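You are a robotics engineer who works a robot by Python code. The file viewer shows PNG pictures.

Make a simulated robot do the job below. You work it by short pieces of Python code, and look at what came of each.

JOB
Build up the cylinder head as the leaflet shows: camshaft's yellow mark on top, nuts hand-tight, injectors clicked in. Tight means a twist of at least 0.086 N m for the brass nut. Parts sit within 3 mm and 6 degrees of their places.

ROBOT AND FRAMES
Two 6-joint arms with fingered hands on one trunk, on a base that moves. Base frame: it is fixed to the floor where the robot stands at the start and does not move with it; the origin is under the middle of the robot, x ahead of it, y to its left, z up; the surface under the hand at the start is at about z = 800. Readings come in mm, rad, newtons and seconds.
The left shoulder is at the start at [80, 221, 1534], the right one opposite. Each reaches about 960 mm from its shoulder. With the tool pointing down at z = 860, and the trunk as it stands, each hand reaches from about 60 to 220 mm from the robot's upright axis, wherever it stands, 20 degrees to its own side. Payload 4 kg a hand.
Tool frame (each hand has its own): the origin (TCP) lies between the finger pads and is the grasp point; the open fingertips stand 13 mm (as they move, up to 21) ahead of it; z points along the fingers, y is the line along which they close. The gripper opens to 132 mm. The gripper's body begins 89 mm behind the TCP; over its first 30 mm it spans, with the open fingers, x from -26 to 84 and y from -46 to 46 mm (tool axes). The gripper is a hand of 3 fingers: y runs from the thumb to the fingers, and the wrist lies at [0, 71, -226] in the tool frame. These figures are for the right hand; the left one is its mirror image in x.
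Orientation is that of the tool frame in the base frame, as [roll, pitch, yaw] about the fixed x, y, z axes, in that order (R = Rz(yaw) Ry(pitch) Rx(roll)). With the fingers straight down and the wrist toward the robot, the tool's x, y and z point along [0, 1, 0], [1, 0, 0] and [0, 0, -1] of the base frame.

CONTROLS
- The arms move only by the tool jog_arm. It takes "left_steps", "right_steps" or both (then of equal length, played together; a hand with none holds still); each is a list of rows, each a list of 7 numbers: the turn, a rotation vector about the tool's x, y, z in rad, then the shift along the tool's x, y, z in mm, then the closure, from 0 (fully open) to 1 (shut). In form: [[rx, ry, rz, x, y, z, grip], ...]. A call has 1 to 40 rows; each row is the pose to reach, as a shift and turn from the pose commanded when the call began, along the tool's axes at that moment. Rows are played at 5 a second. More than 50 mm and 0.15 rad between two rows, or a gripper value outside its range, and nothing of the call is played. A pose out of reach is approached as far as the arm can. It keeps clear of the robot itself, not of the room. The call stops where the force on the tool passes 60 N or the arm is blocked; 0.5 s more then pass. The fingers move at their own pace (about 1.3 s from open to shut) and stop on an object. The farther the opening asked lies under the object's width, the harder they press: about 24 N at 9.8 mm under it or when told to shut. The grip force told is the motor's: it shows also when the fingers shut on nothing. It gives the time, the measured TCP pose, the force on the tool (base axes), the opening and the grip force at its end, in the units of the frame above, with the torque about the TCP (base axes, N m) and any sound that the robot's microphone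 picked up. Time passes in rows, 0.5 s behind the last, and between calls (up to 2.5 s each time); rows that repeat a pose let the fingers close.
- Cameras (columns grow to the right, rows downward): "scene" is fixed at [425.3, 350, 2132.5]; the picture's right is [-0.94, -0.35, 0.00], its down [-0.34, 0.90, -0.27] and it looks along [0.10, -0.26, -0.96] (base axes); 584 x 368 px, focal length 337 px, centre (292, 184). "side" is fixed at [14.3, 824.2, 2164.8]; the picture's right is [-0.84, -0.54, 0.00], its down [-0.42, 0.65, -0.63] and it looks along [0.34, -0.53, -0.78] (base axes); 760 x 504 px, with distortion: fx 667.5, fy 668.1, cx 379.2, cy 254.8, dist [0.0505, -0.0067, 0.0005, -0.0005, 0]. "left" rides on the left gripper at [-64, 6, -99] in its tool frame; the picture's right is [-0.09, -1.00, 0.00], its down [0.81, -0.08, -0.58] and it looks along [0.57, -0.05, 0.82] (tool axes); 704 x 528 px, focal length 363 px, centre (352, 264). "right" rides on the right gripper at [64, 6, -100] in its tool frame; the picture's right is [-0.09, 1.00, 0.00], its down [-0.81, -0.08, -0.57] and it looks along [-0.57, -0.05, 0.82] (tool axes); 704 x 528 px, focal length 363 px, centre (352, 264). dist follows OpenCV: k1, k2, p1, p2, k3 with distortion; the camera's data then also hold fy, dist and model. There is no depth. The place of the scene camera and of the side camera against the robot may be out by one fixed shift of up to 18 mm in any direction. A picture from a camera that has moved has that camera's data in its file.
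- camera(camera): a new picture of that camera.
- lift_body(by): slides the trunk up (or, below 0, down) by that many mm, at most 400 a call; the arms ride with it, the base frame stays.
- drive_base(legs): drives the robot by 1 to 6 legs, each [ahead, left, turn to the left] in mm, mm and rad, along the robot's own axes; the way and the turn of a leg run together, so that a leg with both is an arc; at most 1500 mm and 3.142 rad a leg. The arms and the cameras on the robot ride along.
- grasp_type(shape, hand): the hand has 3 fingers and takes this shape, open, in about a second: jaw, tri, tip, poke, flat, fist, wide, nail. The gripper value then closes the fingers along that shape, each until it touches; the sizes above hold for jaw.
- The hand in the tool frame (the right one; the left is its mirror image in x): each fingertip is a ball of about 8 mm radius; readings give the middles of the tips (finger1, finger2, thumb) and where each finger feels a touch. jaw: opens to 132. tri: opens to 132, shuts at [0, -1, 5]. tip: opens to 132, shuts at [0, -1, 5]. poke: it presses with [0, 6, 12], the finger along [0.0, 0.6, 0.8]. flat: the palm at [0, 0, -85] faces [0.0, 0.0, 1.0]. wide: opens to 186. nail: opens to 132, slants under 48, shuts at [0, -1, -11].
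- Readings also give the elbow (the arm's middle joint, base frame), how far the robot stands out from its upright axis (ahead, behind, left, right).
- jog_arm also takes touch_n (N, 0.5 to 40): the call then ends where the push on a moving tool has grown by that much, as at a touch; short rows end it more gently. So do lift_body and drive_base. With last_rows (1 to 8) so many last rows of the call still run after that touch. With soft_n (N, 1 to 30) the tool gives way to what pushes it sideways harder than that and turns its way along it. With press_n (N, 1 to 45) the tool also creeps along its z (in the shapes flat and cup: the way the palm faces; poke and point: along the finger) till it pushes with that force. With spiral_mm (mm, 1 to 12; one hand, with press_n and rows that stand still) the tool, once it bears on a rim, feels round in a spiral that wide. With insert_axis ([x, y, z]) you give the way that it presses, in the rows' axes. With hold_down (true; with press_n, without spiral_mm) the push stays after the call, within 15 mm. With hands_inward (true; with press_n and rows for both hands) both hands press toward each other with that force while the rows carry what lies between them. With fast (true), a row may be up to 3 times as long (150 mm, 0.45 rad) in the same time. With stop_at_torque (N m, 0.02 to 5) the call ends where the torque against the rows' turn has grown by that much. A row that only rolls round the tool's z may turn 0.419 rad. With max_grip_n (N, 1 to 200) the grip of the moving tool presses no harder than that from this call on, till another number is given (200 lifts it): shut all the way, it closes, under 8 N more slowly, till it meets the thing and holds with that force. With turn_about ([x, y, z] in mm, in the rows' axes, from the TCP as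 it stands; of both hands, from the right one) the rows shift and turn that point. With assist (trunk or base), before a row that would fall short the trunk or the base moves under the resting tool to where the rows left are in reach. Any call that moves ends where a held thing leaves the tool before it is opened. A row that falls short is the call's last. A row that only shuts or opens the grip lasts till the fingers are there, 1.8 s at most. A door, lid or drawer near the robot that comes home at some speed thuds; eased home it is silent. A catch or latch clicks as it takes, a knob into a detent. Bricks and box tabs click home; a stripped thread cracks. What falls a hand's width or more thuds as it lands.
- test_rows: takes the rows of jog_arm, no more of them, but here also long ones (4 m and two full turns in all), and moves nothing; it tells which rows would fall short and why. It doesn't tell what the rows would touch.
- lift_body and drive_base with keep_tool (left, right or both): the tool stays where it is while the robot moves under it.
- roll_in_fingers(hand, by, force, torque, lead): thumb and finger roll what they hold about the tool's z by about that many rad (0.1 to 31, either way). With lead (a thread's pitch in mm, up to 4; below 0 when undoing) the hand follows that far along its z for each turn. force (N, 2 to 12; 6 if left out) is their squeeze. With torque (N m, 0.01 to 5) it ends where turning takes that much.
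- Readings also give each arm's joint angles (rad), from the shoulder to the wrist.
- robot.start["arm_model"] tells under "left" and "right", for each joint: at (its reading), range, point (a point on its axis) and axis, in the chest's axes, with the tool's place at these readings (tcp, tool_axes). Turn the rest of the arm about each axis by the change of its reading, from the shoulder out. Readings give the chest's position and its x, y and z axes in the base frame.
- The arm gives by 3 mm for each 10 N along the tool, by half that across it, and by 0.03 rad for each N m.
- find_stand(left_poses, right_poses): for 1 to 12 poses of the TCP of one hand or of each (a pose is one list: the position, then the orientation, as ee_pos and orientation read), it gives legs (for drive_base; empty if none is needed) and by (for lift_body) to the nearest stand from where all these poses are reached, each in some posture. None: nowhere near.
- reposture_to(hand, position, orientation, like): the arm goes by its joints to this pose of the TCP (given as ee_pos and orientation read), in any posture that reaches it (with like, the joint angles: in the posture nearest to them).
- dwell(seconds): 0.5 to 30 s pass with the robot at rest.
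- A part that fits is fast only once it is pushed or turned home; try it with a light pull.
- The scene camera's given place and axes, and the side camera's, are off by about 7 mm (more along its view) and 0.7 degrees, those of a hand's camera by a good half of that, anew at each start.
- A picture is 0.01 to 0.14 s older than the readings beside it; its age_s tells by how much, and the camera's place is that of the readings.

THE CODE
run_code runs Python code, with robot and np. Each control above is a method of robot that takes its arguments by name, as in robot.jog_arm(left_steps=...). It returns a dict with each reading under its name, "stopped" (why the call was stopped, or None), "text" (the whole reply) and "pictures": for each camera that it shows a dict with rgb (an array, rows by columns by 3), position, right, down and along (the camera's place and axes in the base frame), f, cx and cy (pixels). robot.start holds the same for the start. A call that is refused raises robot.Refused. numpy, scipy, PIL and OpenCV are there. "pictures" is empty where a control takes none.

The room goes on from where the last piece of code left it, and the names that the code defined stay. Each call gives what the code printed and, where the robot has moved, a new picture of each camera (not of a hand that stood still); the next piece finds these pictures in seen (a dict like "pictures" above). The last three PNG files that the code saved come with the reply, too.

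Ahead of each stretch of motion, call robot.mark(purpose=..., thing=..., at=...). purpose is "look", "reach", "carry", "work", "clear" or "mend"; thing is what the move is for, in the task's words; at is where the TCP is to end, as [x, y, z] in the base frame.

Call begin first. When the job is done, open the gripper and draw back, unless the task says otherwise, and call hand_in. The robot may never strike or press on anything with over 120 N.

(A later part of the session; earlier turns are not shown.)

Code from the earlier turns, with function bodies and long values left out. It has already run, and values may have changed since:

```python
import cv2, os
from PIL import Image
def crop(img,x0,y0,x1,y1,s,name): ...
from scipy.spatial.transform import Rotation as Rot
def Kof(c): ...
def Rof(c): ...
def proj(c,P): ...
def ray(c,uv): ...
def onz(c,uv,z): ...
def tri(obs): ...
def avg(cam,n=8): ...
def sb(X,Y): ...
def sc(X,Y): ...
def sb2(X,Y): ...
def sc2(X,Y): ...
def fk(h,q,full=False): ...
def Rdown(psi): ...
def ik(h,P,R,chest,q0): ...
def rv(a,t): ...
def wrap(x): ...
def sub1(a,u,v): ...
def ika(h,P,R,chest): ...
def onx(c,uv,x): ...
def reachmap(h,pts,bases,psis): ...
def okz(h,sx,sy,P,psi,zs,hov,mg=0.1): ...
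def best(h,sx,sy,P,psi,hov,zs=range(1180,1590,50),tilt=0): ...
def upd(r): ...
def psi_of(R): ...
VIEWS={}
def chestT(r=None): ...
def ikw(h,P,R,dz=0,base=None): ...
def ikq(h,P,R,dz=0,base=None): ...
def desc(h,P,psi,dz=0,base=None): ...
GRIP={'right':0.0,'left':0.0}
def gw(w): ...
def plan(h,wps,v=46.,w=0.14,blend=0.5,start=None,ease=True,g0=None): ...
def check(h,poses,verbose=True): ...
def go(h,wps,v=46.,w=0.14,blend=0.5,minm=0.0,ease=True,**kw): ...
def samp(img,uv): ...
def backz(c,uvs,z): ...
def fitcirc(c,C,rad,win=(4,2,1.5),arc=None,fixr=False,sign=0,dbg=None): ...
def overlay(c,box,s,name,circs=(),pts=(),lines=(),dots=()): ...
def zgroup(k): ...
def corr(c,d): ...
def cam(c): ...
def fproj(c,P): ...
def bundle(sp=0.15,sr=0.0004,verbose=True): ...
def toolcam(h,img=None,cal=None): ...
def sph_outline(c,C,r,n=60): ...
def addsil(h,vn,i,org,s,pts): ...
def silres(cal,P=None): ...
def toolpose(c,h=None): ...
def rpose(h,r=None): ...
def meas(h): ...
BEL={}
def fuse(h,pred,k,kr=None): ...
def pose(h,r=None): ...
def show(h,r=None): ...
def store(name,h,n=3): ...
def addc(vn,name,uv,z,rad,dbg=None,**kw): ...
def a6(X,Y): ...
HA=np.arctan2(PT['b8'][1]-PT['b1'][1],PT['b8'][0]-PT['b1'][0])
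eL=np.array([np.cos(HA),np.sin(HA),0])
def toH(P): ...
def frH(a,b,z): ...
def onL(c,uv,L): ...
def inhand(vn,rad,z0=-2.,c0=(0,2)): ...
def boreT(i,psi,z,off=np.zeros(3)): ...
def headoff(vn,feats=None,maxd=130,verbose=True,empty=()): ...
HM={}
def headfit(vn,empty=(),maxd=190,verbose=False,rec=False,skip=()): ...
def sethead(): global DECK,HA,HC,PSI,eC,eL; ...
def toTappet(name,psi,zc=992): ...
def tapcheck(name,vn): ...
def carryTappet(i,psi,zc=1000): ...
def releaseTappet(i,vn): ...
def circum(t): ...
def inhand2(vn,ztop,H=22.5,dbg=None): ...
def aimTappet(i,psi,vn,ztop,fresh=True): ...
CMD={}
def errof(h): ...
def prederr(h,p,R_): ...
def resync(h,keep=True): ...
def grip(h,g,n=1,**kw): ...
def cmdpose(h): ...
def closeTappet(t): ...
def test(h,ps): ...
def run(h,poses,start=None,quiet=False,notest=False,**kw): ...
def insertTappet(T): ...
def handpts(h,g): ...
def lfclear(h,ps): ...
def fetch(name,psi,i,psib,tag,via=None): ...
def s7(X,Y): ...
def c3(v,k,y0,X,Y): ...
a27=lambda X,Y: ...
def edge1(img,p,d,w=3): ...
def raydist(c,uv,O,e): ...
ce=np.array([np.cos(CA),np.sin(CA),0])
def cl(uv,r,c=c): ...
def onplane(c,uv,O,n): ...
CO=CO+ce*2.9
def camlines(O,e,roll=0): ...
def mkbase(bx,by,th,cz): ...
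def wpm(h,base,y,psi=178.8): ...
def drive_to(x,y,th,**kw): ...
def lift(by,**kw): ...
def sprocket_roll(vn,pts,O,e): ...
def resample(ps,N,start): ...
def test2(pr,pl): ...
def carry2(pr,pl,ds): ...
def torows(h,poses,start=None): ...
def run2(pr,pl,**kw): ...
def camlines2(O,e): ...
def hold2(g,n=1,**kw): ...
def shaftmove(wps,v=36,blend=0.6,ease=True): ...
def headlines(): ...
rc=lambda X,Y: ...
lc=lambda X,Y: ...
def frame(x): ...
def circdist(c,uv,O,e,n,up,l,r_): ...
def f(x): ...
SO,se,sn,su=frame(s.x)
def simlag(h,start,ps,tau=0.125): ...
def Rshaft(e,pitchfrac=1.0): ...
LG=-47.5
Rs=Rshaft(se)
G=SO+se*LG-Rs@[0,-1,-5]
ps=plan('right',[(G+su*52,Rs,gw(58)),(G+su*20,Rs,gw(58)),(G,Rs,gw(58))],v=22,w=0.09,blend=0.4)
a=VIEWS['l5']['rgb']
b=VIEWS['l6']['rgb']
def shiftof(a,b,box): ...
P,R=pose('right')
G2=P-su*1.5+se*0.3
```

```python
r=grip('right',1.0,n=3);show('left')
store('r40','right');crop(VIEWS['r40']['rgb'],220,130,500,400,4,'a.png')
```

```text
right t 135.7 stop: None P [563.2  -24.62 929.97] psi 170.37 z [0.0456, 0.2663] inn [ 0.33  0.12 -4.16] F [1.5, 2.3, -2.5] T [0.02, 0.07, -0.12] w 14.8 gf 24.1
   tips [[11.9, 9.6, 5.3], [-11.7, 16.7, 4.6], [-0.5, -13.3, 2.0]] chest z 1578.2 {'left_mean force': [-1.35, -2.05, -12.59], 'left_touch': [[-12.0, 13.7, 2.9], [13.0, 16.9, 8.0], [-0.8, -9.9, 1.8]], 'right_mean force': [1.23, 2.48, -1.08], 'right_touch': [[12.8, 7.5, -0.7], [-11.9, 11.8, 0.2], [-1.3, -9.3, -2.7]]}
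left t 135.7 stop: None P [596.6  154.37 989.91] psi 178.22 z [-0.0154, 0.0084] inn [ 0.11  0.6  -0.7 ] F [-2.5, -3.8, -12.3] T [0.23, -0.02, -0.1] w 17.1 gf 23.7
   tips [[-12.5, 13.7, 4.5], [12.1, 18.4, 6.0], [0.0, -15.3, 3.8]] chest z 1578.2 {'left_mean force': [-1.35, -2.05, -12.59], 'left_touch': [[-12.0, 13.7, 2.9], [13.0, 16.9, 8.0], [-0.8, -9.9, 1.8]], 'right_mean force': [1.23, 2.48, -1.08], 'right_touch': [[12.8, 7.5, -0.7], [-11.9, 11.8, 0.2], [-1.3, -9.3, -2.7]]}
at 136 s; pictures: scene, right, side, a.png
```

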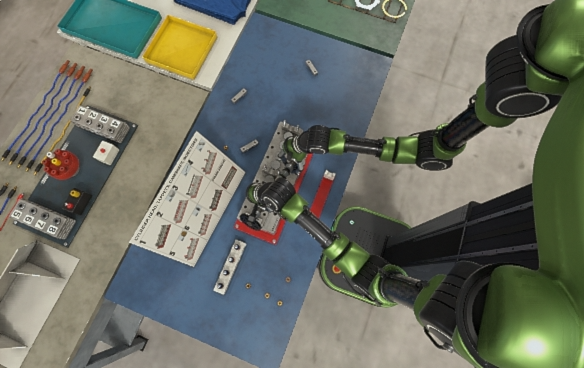

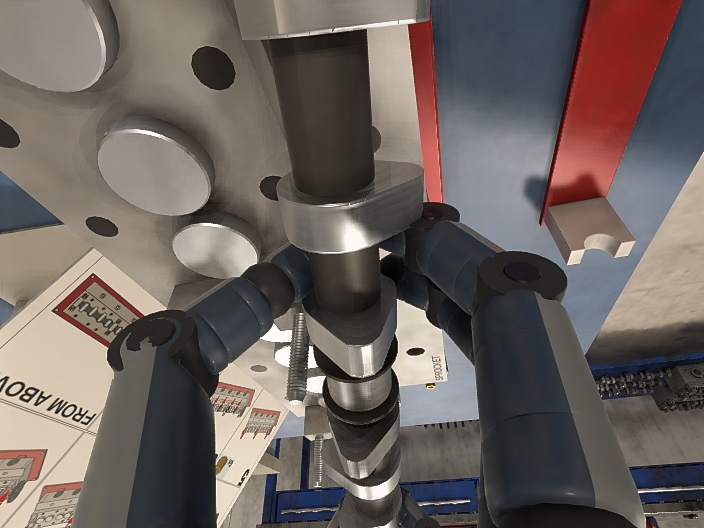

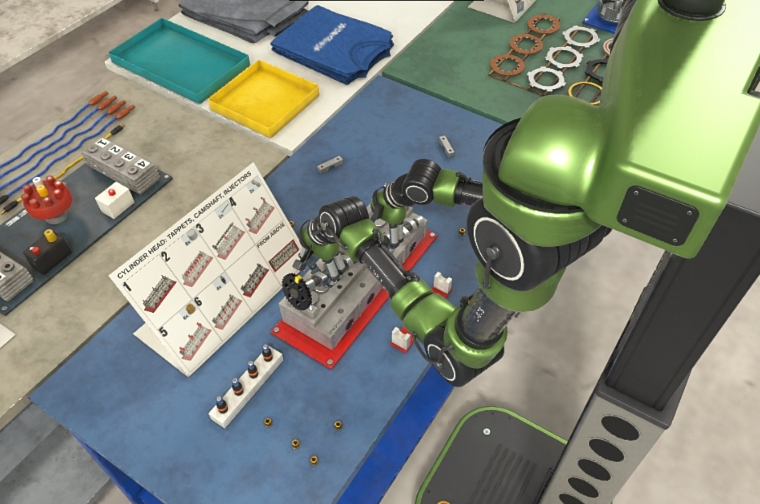

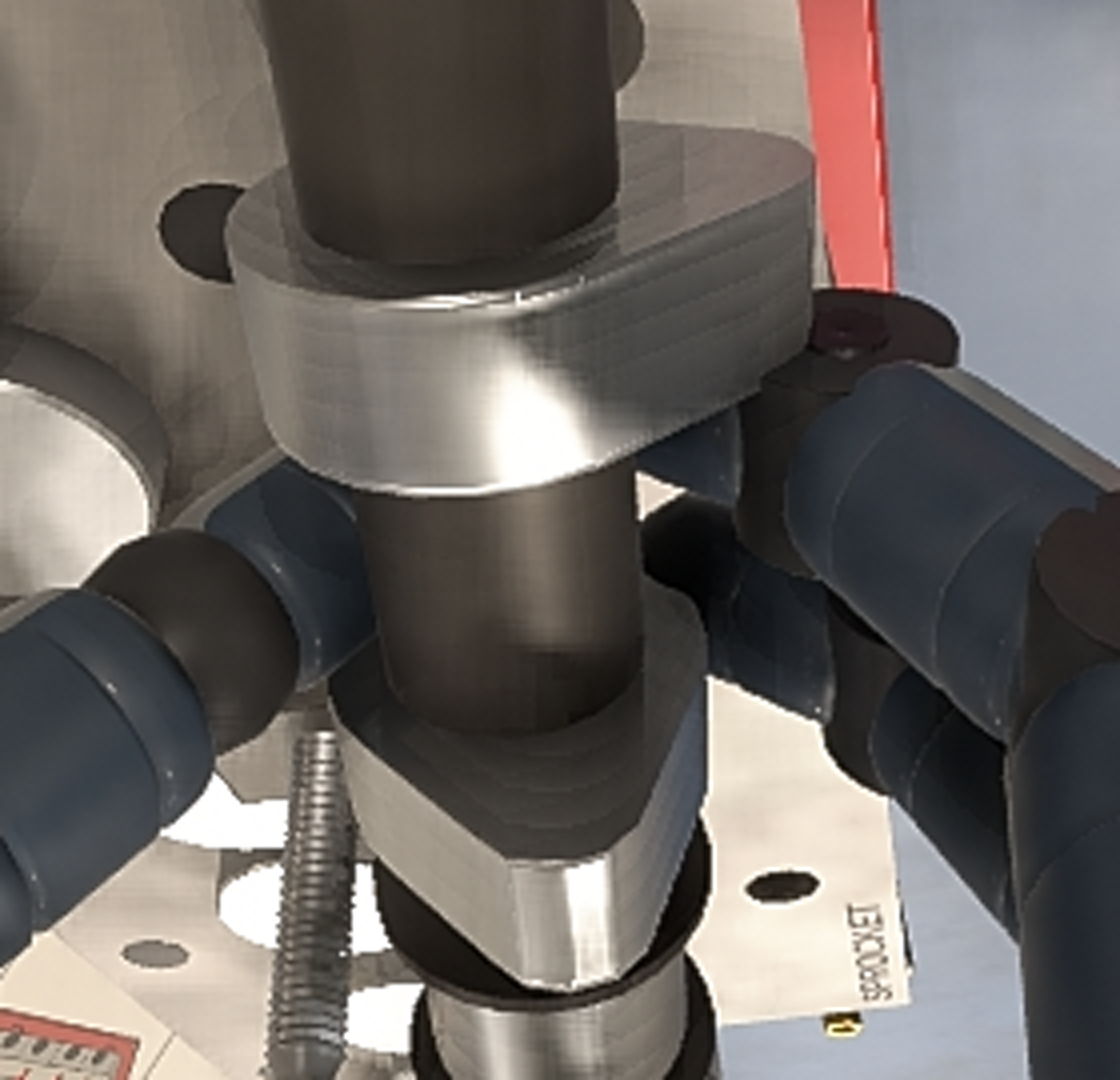

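```python
def run2c(Ts,extraR=None,extraL=None,grips=None,**kw):
    """Ts: list of dict hand->(Rot,pivot,shift) rigid motions applied to the commanded poses"""
    rows={}
    for h in('right','left'):
        Pc,Rc=CMD[h];rows[h]=[]
        for k,T in enumerate(Ts):
            Rm,pv,sh=T[h];p=pv+Rm@(BEL[h][0]-pv)+sh-(BEL[h][0]-Pc);r_=Rm@Rc
            rows[h].append([*map(float,Rot.from_matrix(Rc.T@r_).as_rotvec()),*map(float,Rc.T@(p-Pc)),float(GRIP[h] if grips is None else grips[k])])
    t=robot.test_rows(right_steps=rows['right'],left_steps=rows['left'])['text'];assert 'every row' in t,t
    r=upd(robot.jog_arm(right_steps=rows['right'],left_steps=rows['left'],**kw))
    for h in('right','left'):
        GRIP[h]=rows[h][-1][6];Pc,Rc=CMD[h];Rm,pv,sh=Ts[-1][h];P,R=BEL[h]
        if r['stopped']: resync(h)
        else:
            CMD[h]=(Pc+Rc@rows[h][-1][3:6],Rc@Rot.from_rotvec(rows[h][-1][:3]).as_matrix());fuse(h,(pv+Rm@(P-pv)+sh,Rm@R),np.full(3,0.5))
        show(h)
    return r
def smooth(N,hold=0):
    t=np.arange(1,N+1)/N;return list(t*t*(3-2*t))+[1.0]*hold
o=headfit('r40',maxd=250)
BEL['right']=(BEL['right'][0]-0.7*o,BEL['right'][1])
pv=pose('left')[0]+[0,0,-3]
a=np.radians(-4)
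Ts=[{'right':(rv(sn,a*t),pv,np.array([0.2,0.7,0])*t),'left':(rv(sn,a*t*0.6),pv,np.zeros(3))} for t in smooth(5,2)]
print((pv+Ts[-1]['right'][0]@(pose('right')[0]-pv)-pose('right')[0]))
robot.mark(purpose='carry',thing='camshaft',at=frH(0,-47,18).tolist())
r=run2c(Ts)
store('r41','right');store('l7','left');
```

```text
headfit [-0.11 -0.11 -0.3 ] yaw 0.14 deg ['h2b', 'h3a', 'h3b', 'h5a', 'i2', 'i4'] rms 0.69 
[-0.59 -3.46 12.83]
right t 137.2 stop: None P [563.41 -27.34 946.02] psi 170.18 z [0.0343, 0.1985] inn [ 1.04 -0.06  3.  ] F [1.5, 0.3, -12.4] T [-0.04, 0.05, -0.06] w 14.2 gf 24.0
   tips [[11.9, 9.6, 5.3], [-11.7, 16.7, 4.6], [-0.5, -13.3, 2.0]] chest z 1578.2 {'left_mean force': [-1.87, -0.56, -8.71], 'left_touch': [[-12.3, 14.0, 3.2], [14.6, 17.2, 6.6], [-1.3, -10.6, 1.7]], 'right_mean force': [1.51, 1.15, -11.78], 'right_touch': [[12.3, 7.6, 0.0], [-11.2, 12.1, 0.2], [-0.8, -9.5, -2.1]]}
left t 137.2 stop: None P [597.32 154.05 990.7 ] psi 178.19 z [-0.0231, -0.0357] inn [ 1.41 -0.9   1.58] F [-1.7, -1.3, -8.4] T [-0.11, 0.07, -0.17] w 17.1 gf 24.4
   tips [[-12.5, 13.7, 4.5], [12.3, 16.7, 6.2], [-0.2, -15.9, 3.2]] chest z 1578.2 {'left_mean force': [-1.87, -0.56, -8.71], 'left_touch': [[-12.3, 14.0, 3.2], [14.6, 17.2, 6.6], [-1.3, -10.6, 1.7]], 'right_mean force': [1.51, 1.15, -11.78], 'right_touch': [[12.3, 7.6, 0.0], [-11.2, 12.1, 0.2], [-0.8, -9.5, -2.1]]}
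at 137 s; pictures: scene, right, side
```

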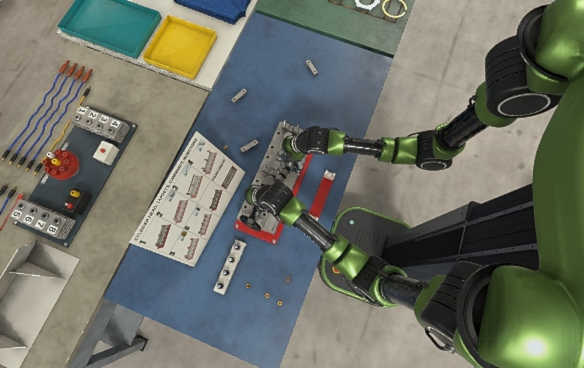

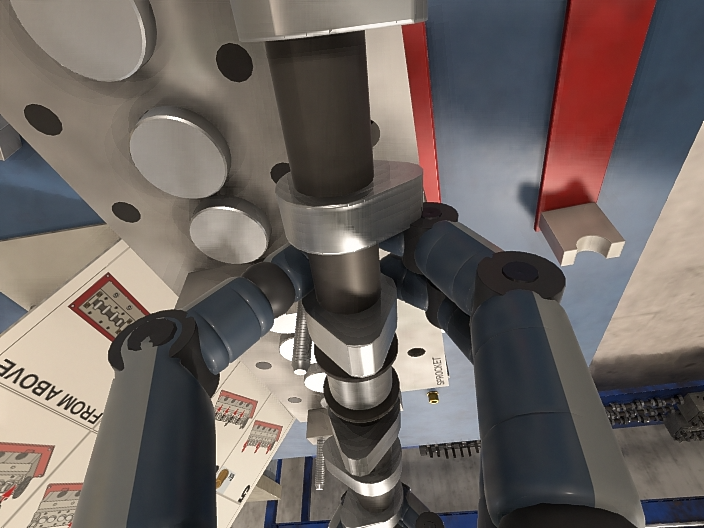

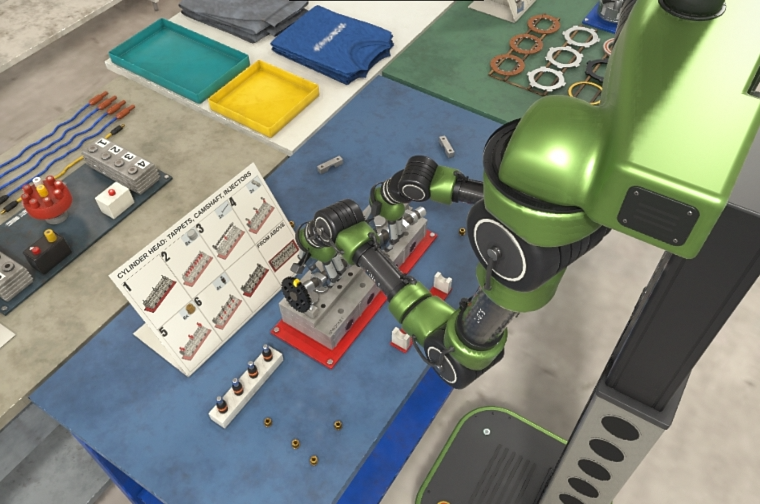

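```python
P,R=pose('right')
x0=np.r_[P+R@[-47.5,-1,-8],np.radians(80.3),np.radians(11.5)]
O,e,n,up=frame(x0)
overlay(cam('r41'),(220,0,500,528),2.6,'a.png');overlay(cam('r41'),(220,0,500,528),2.6,'b.png',lines=camlines2(O,e));
```

```text
at 137 s; pictures: a.png, b.png
```

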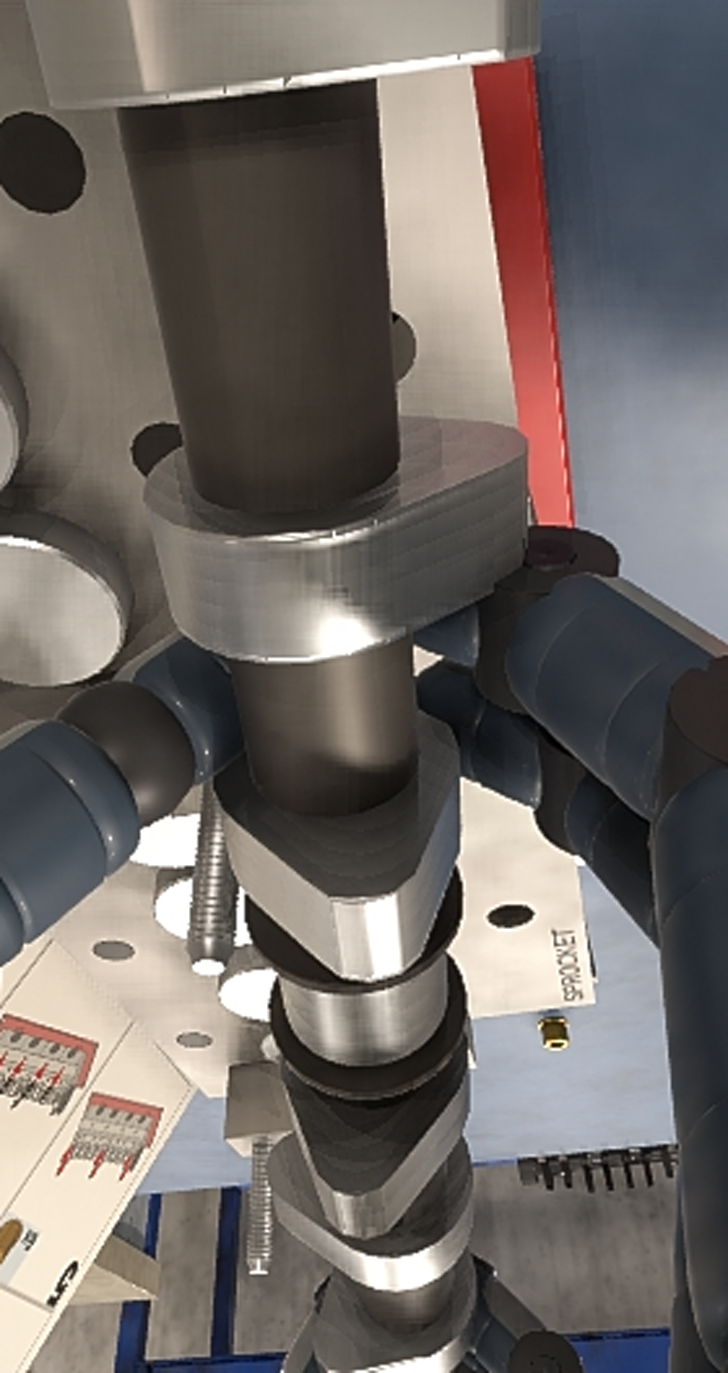

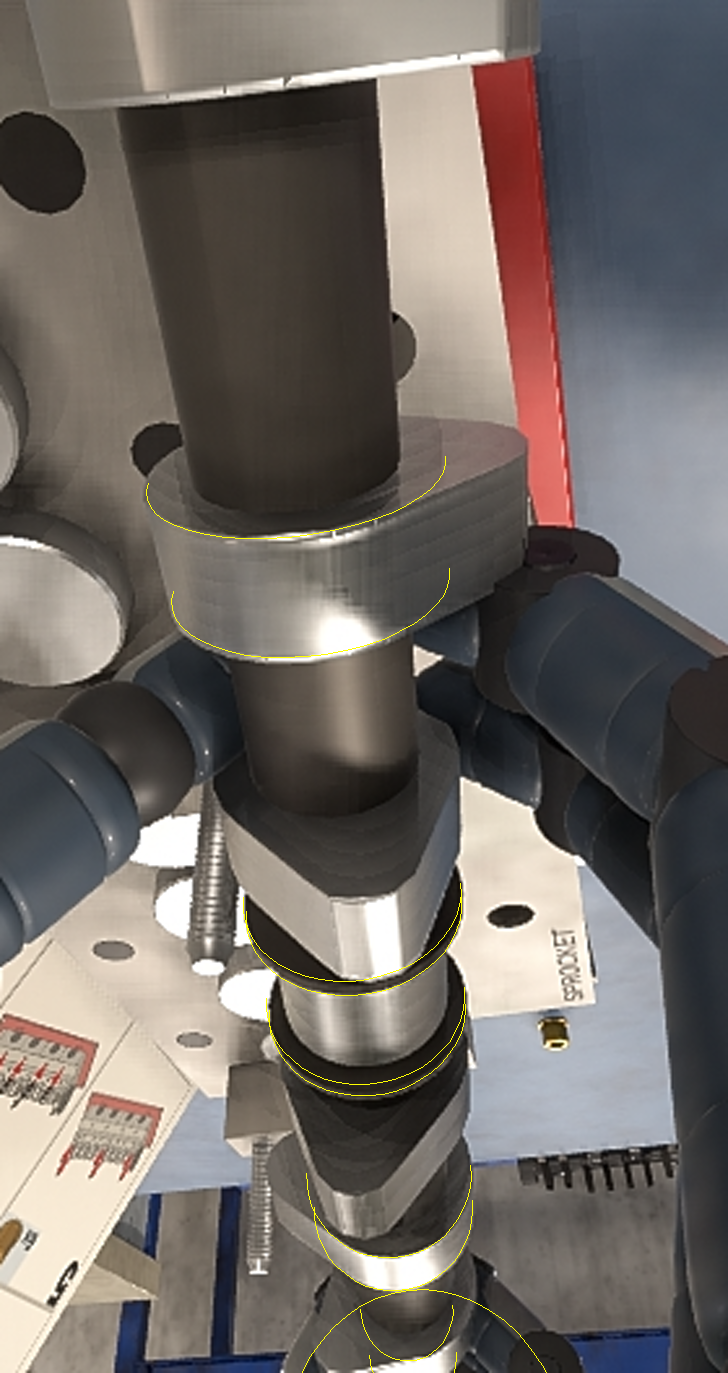

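```python
SHR=(R.T@(O-P),R.T@e)
def shaftnow():
    P,R=pose('right');return P+R@SHR[0],R@SHR[1]
O,e=shaftnow();pv=O+e*142
print(toH(O),toH(pv),toH(pose('left')[0]))
n=np.cross(e,[0,0,1.]);n/=np.linalg.norm(n);pit=np.arcsin(e[2]);yaw=HA-np.arctan2(e[1],e[0]);tgt=frH(0,142,84)
Ts=[]
N=17
for k in range(1,N+1):
    t1=np.clip(k/8,0,1);t1=t1*t1*(3-2*t1);t2=np.clip((k-6.5)/(N-6.5),0,1);t2=t2*t2*(3-2*t2)
    Rm=rv([0,0,1],yaw*t2)@rv(n,-pit*t1);sh=(tgt-pv)*t2
    Ts.append({'right':(Rm,pv,sh),'left':(Rm,pv,sh)})
    ee=Rm@e;print(k,toH(pv+sh-142*ee),toH(pv+sh-334*ee))
r=run2c(Ts,touch_n=7)
store('r42','right');store('l8','left');O,e=shaftnow();print(toH(O),e-eL)
Image.fromarray(np.hstack([overlay(cam(v),(200,0,520,528),2.2,None,[(frH(*HM[k][0]),HM[k][1]) for k in HM if k[0]!='b'],lines=camlines2(O,e)+headlines()) for v in('r42','l8')])).save('a.png')
```

```text
[-50.24   3.76  60.29] [-29.58 141.37  88.6 ] [-27.76 141.55  87.58]
1 [-50.28   3.53  61.5 ] [ -78.27 -182.85   24.84]
2 [-50.36   2.95  64.67] [ -78.47 -184.2    32.31]
3 [-50.47   2.26  69.18] [ -78.71 -185.82   42.92]
4 [-50.56   1.65  74.38] [ -78.93 -187.27   55.14]
5 [-50.62   1.23  79.59] [ -79.08 -188.26   67.41]
6 [-50.66   1.01  84.15] [ -79.15 -188.76   78.13]
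7 [-50.33   0.93  87.35] [ -78.66 -188.96   85.69]
8 [-47.87   0.81  88.35] [ -74.81 -189.29   88.35]
9 [-43.43   0.62  87.95] [ -67.89 -189.82   87.95]
10 [-37.56   0.4   87.41] [ -58.71 -190.43   87.41]
11 [-30.75   0.2   86.79] [ -48.09 -191.02   86.79]
12 [-23.55   0.05  86.14] [ -36.83 -191.49   86.14]
13 [-16.48  -0.04  85.5 ] [ -25.77 -191.81   85.5 ]
14 [-10.06  -0.06  84.91] [ -15.73 -191.98   84.91]
15 [-4.82 -0.05 84.44] [  -7.54 -192.03   84.44]
16 [-1.29 -0.02 84.12] [  -2.02 -192.01   84.12]
17 [ 0. -0. 84.] [  -0. -192.   84.]
right t 141.9 stop: None P [620.12 -35.51 979.01] psi 178.67 z [-0.001, 0.0028] inn [-0.07 -0.05 -0.03] F [1.3, 0.7, -11.9] T [-0.05, 0.02, -0.07] w 13.6 gf 24.1
   tips [[11.9, 7.9, 4.7], [-12.1, 16.2, 4.7], [-0.2, -13.0, 3.4]] chest z 1577.7 {'left_touch': [[-12.3, 14.1, 2.8], [14.5, 16.5, 7.4], [-0.4, -9.5, 1.8]], 'right_touch': [[11.5, 7.6, -0.5], [-11.8, 11.4, 1.2], [0.0, -9.7, -2.3]]}
left t 141.9 stop: None P [626.48 153.97 986.12] psi -173.67 z [-0.0203, -0.2385] inn [-0.77 -0.32  0.17] F [-1.7, -1.6, -8.8] T [-0.04, -0.01, -0.15] w 16.9 gf 23.9
   tips [[-12.5, 13.7, 4.5], [12.3, 16.7, 6.2], [-0.2, -15.9, 3.2]] chest z 1577.7 {'left_touch': [[-12.3, 14.1, 2.8], [14.5, 16.5, 7.4], [-0.4, -9.5, 1.8]], 'right_touch': [[11.5, 7.6, -0.5], [-11.8, 11.4, 1.2], [0.0, -9.7, -2.3]]}
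[ 0.02 -0.03 84.02] [ 0. -0.  0.]
at 142 s; pictures: scene, right, left, side, a.png
```

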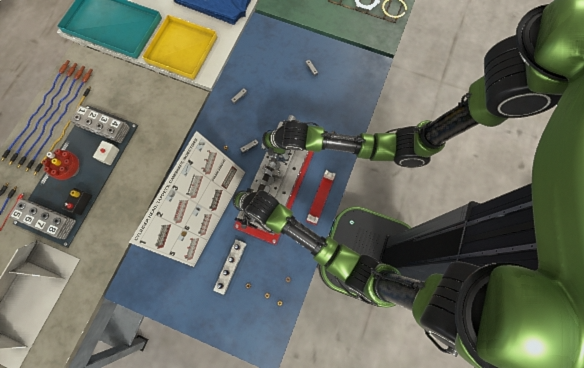

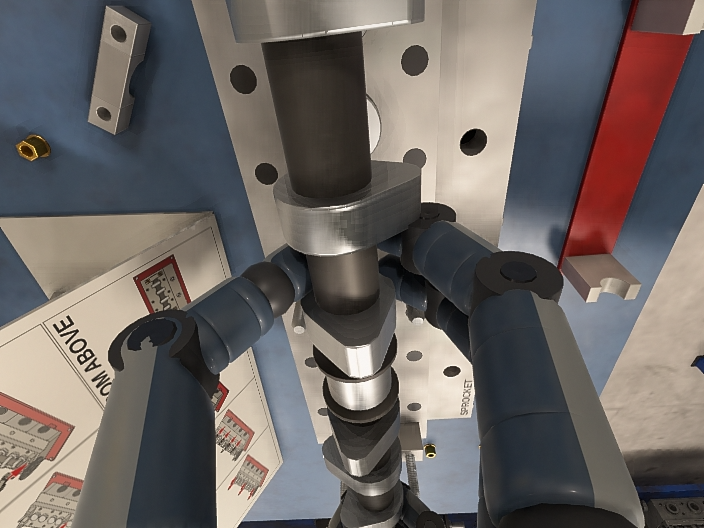

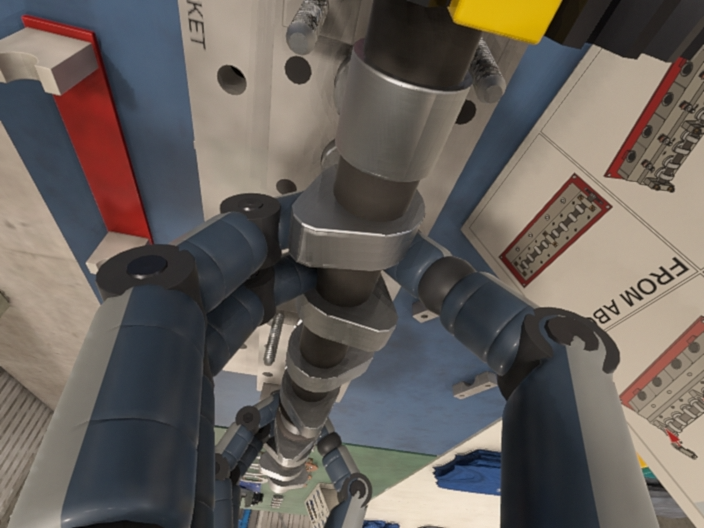

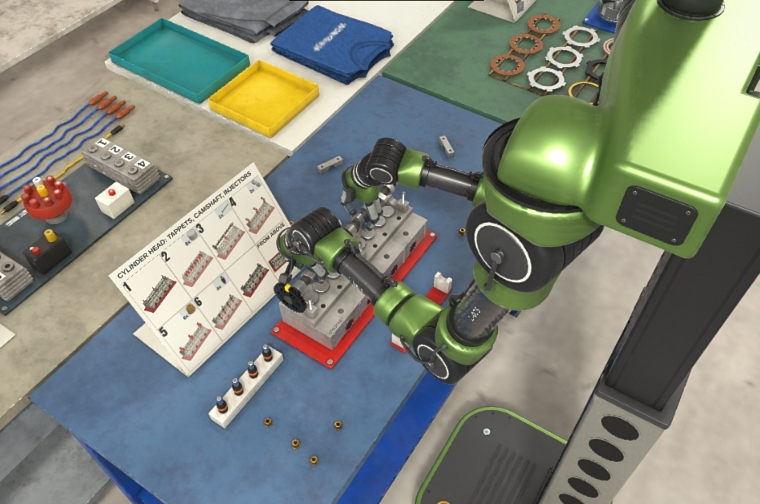

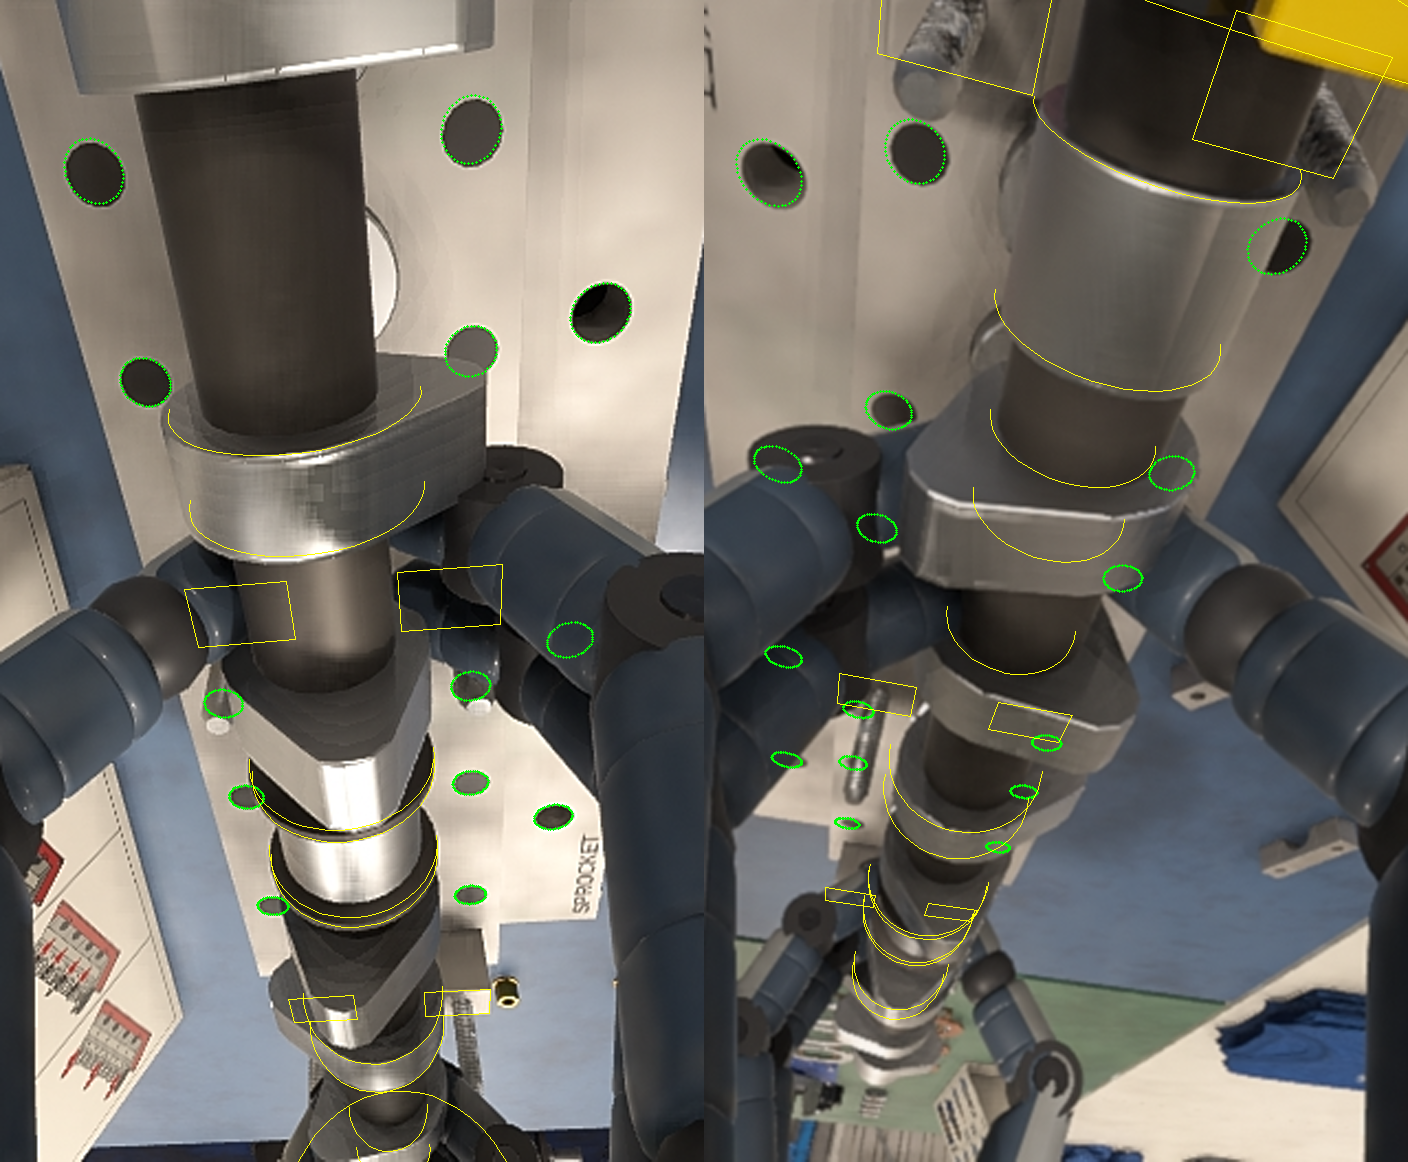

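```python
def ang(vn,uv,O,e,l):
    n=np.cross(e,[0,0,1.]);n/=np.linalg.norm(n);up=np.cross(n,e);q=onplane(cam(vn),uv,O+e*l,e)-O
    return round(np.degrees(np.arctan2(q@n,q@up)),1),round(np.hypot(q@n,q@up),1)
print('lobe4 r27',ang('r27',a27(325,173),CO,ce,-25.3),'r28',ang('r28',a27(272,232),CO+[-0.5,0,0],ce,-25.3),'r35',ang('r35',(220+337/2.4,695/2.4),CO,ce,-38.7),'r42',ang('r42',(200+346/2.2,762/2.2),O,e,-38.7))
print('lobe5 r27',ang('r27',a27(325,522),CO,ce,25.3),'r35',ang('r35',(220+333/2.4,1010/2.4),CO,ce,25.3),'r42',ang('r42',(200+341/2.2,1012/2.2),O,e,25.3))
o=headfit('r42',maxd=250)
s3=dict(avg('side'),hand='side');VIEWS['side3']=s3
overlay(cam('side3'),(265,265,325,325),14,'b.png',lines=camlines2(O,e)[8:13],pts=[O+e*224+[0,0,41],O+e*228])
tg=frH(0,0,40)+o;sh=tg-O;print(sh)
```

```text
lobe4 r27 (np.float64(-4.9), np.float64(29.0)) r28 (np.float64(-6.6), np.float64(26.1)) r35 (np.float64(-3.2), np.float64(25.2)) r42 (np.float64(-6.4), np.float64(25.0))
lobe5 r27 (np.float64(6.9), np.float64(23.8)) r35 (np.float64(10.2), np.float64(24.6)) r42 (np.float64(8.6), np.float64(25.0))
   headfit [-0.25  0.18 -0.04] yaw 0.04 deg ['h2a', 'h2b', 'h3a', 'h3b', 'h5a', 'h5b', 'h6a', 'h6b', 'i2', 'i4'] rms 0.43 
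[ -0.26   0.22 -44.06]
at 142 s; pictures: b.png
```

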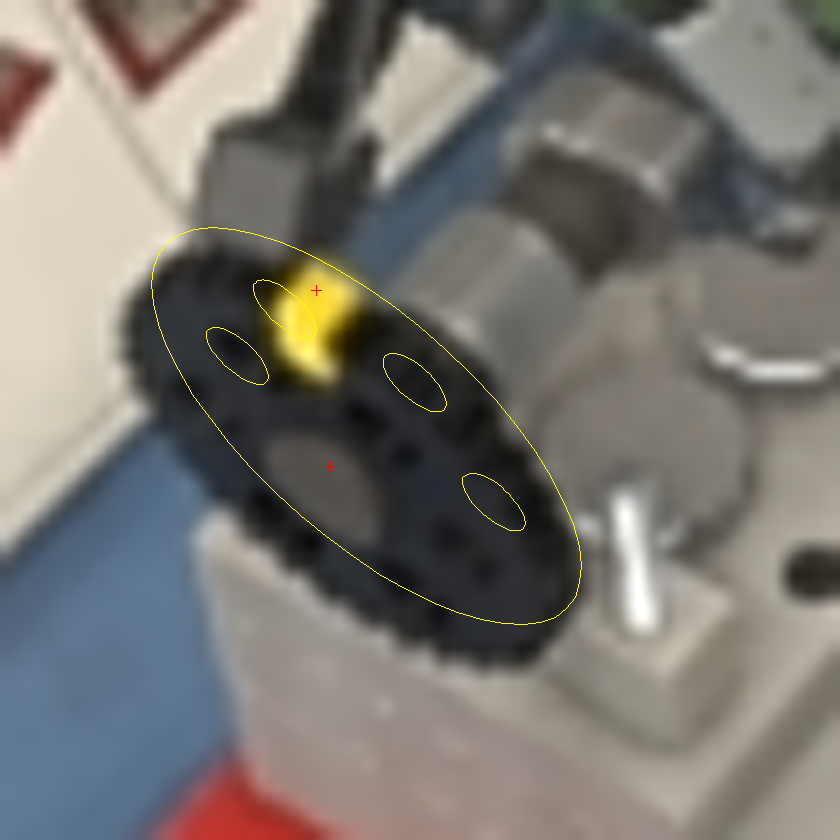

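```python
Ts=[{h:(rv(eL,np.radians(-2)*t),O,sh*t) for h in('right','left')} for t in smooth(8)]
r=run2c(Ts,touch_n=5)
store('r43','right');store('l9','left');O,e=shaftnow();o=headfit('r43',maxd=250);print(toH(O-o),e-eL)
Image.fromarray(np.hstack([overlay(cam(v),(200,0,520,528),2.2,None,[(frH(*HM[k][0]),HM[k][1]) for k in HM if k[0]!='b'],lines=camlines2(O,e)+headlines()) for v in('r43','l9')])).save('a.png')
overlay(cam('r43'),(280,290,440,450),7,'b.png',lines=camlines2(O,e)[:4]+[l+o for l in headlines()]);
```

```text
right t 144.5 stop: None P [619.8  -35.24 935.15] psi 178.84 z [0.0335, -0.0009] inn [-0.69  0.12  0.47] F [2.3, 0.7, -12.5] T [-0.09, -0.03, -0.08] w 12.7 gf 23.9
   tips [[11.9, 7.9, 4.7], [-12.3, 15.4, 4.5], [-0.2, -13.0, 3.4]] chest z 1577.7 {'left_touch': [[-12.0, 14.7, 3.5], [13.8, 16.9, 7.6], [-0.6, -9.8, 2.0]], 'right_touch': [[11.6, 6.8, -1.2], [-12.5, 10.7, -0.3], [-0.7, -9.7, -3.0]]}
left t 144.5 stop: None P [626.41 154.07 942.27] psi -173.63 z [0.0127, -0.2391] inn [ 0.32 -0.23  0.32] F [-2.2, -0.6, -8.6] T [-0.06, -0.01, -0.27] w 16.9 gf 23.9
   tips [[-12.2, 13.4, 3.1], [12.3, 16.7, 6.2], [-0.2, -15.9, 3.2]] chest z 1577.7 {'left_touch': [[-12.0, 14.7, 3.5], [13.8, 16.9, 7.6], [-0.6, -9.8, 2.0]], 'right_touch': [[11.6, 6.8, -1.2], [-12.5, 10.7, -0.3], [-0.7, -9.7, -3.0]]}
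   headfit [-0.04  0.33  0.32] yaw -0.14 deg ['h2a', 'h2b', 'h3a', 'h3b', 'h5a', 'h5b', 'h6a', 'h6b', 'i2', 'i4'] rms 0.55 
[-0.69 -0.07 39.73] [-0.  0. -0.]
at 145 s; pictures: scene, right, left, side, a.png, b.png
```

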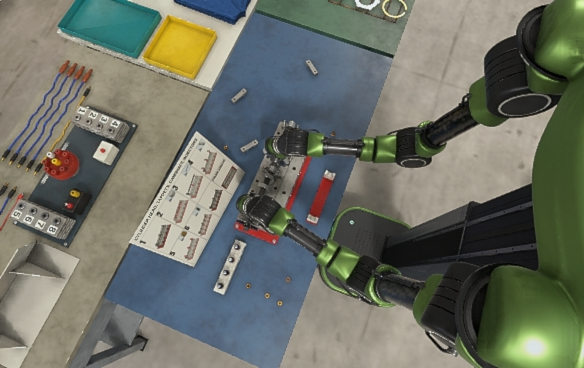

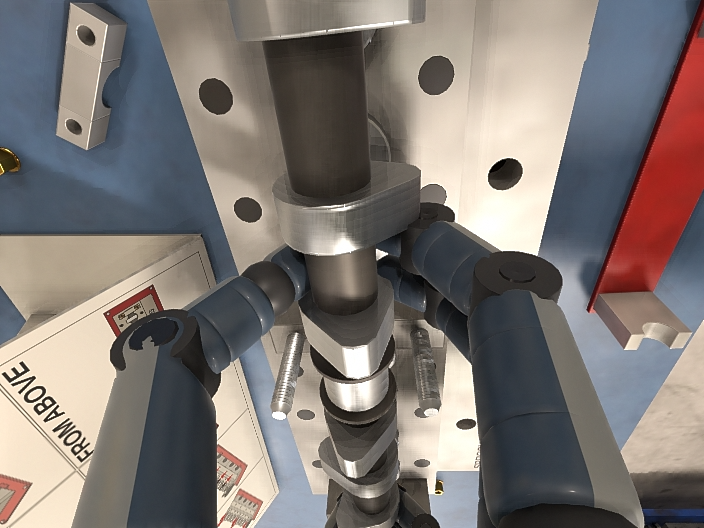

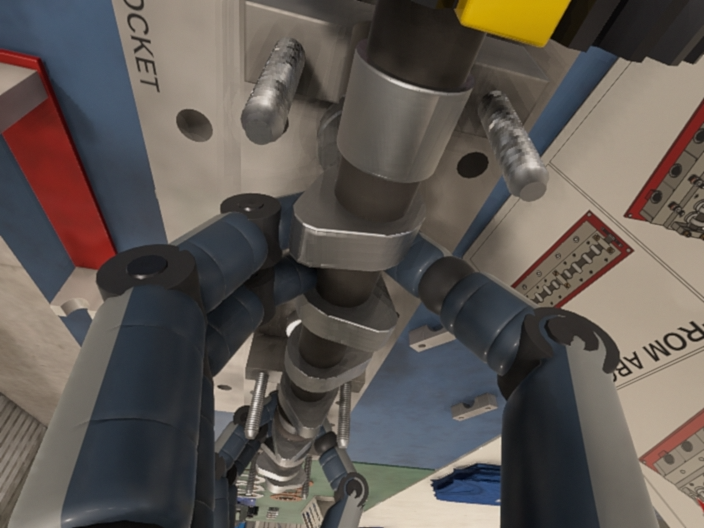

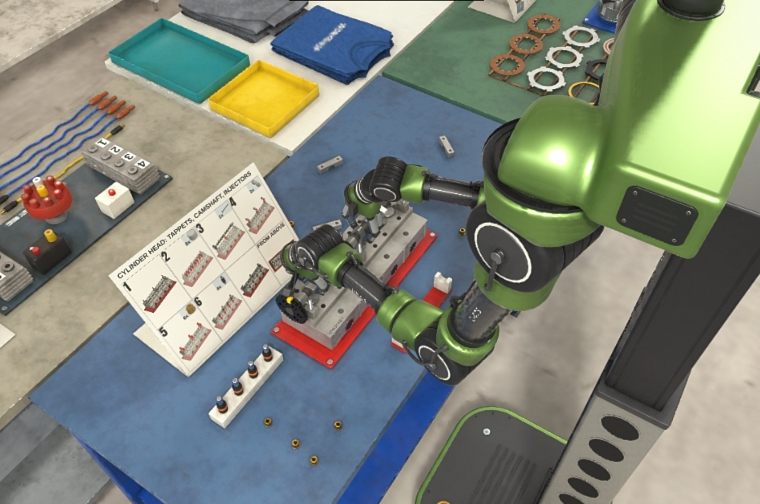

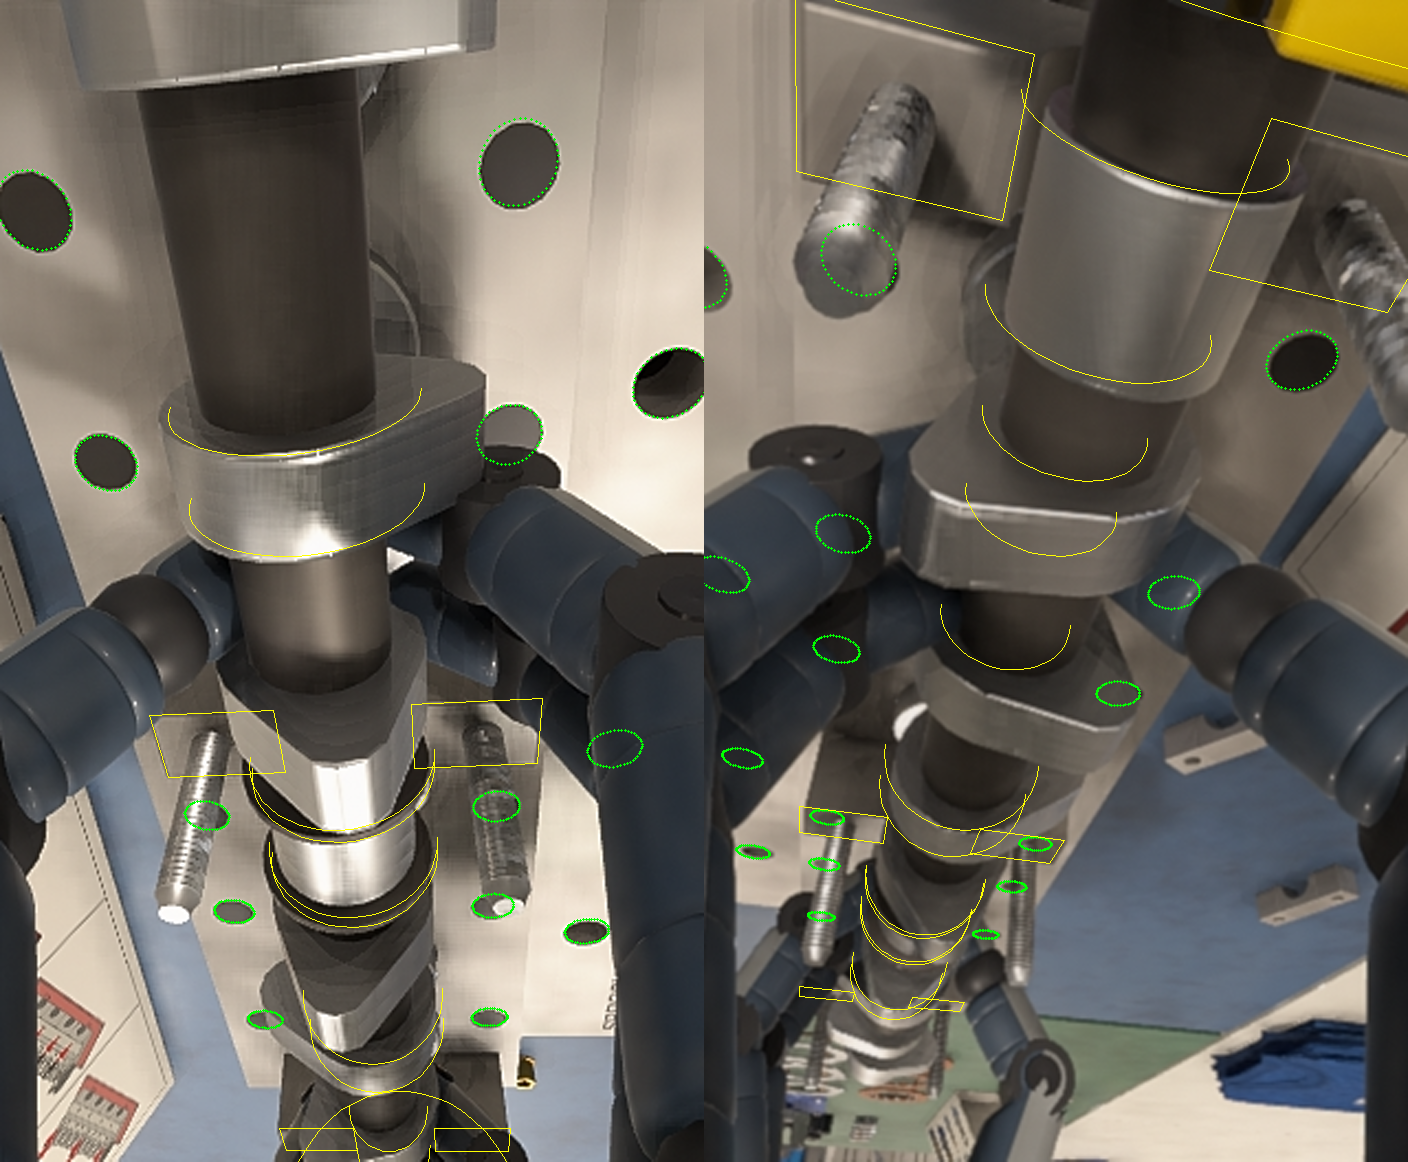

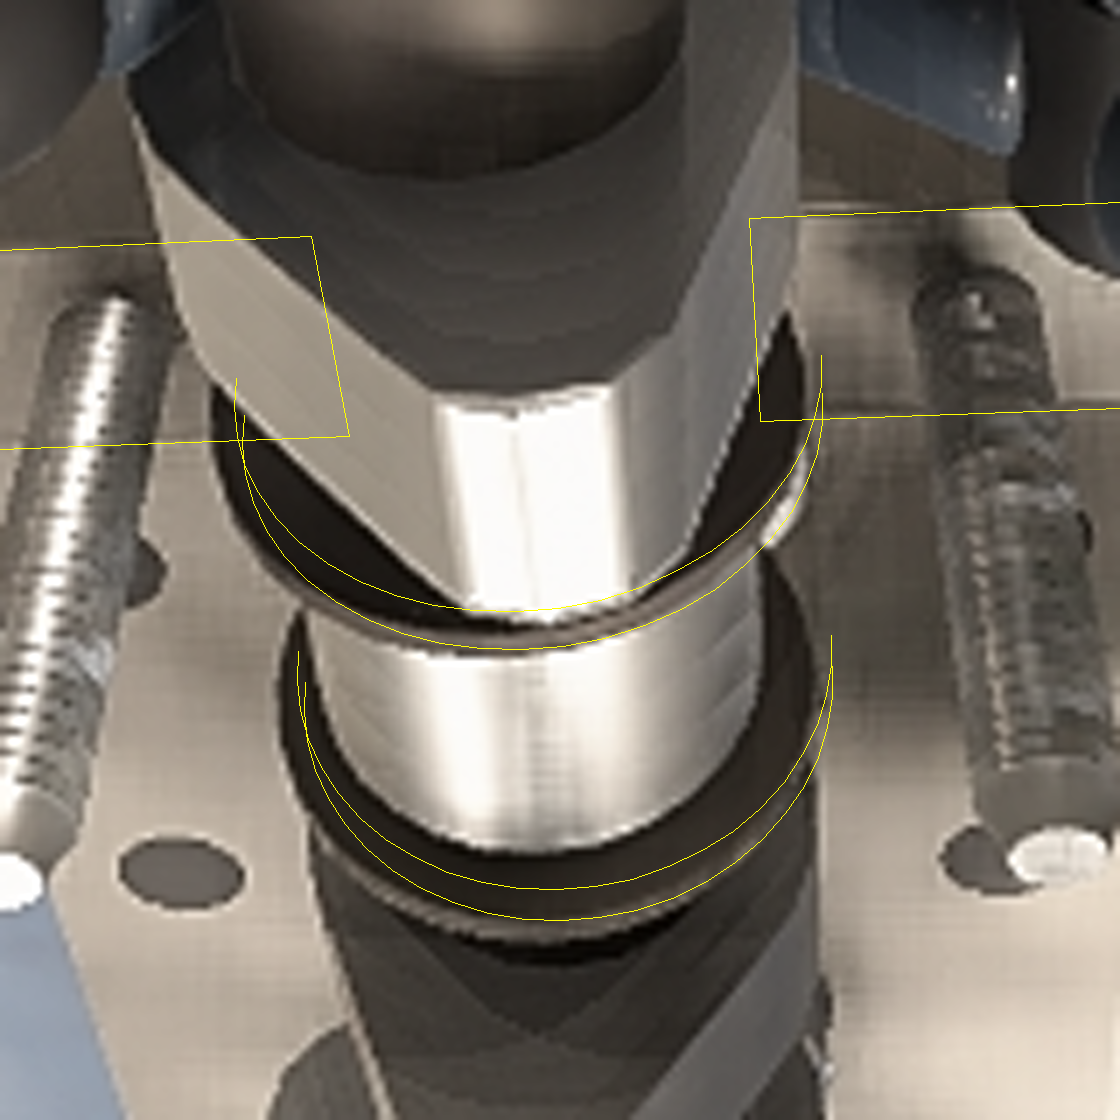

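```python
print(toH(pose('right')[0]-o),toH(pose('left')[0]))
I3=np.eye(3)
Ts=[{'right':(I3,O,np.array([-0.1*min(1,k/1),0,-dz])),'left':(I3,O,np.array([-0.9,0,-dz*1.12]))} for k,dz in enumerate((2.5,5,7,9,10.5),1)]
r=run2c(Ts,touch_n=4)
store('r44','right');store('l10','left');O,e=shaftnow();o=headfit('r44',maxd=250);print(toH(O-o),toH(pose('right')[0]-o))
Image.fromarray(np.hstack([overlay(cam(v),(200,0,520,528),2.2,None) for v in('r44','l10')])).save('a.png')
overlay(cam('r44'),(280,290,440,450),7,'b.png');
```

```text
[ -1.42 -47.57  31.71] [  1.32 142.16  39.14]
right t 146.0 stop: None P [619.84 -35.81 924.48] psi 178.97 z [0.0335, -0.0032] inn [ 0.28 -1.14 -0.35] F [0.6, 0.1, -12.2] T [-0.06, 0.03, -0.03] w 12.1 gf 24.6
   tips [[12.2, 7.2, 5.3], [-12.3, 15.4, 4.5], [-0.2, -13.0, 3.4]] chest z 1577.7 {'left_touch': [[-11.7, 13.6, 2.9], [14.0, 17.2, 6.8], [-1.6, -10.1, 2.4]], 'right_touch': [[12.1, 6.9, -0.7], [-12.0, 10.6, 0.0], [-1.0, -10.3, -2.3]]}
left t 146.0 stop: None P [625.31 153.68 930.62] psi -173.49 z [0.0127, -0.2404] inn [-0.4  -0.78  0.23] F [-1.3, -0.8, -7.2] T [-0.1, 0.02, -0.19] w 16.8 gf 23.7
   tips [[-12.2, 13.4, 3.1], [12.3, 16.7, 6.2], [-0.2, -15.9, 3.2]] chest z 1577.7 {'left_touch': [[-11.7, 13.6, 2.9], [14.0, 17.2, 6.8], [-1.6, -10.1, 2.4]], 'right_touch': [[12.1, 6.9, -0.7], [-12.0, 10.6, 0.0], [-1.0, -10.3, -2.3]]}
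   headfit [-0.24  0.81 -0.27] yaw -0.12 deg ['h2a', 'h2b', 'h3a', 'h5a', 'h5b', 'h6a', 'h6b', 'i2', 'i4'] rms 0.45 
[-0.52 -1.1  29.53] [ -1.15 -48.62  21.62]
at 146 s; pictures: scene, right, left, side, a.png, b.png
```

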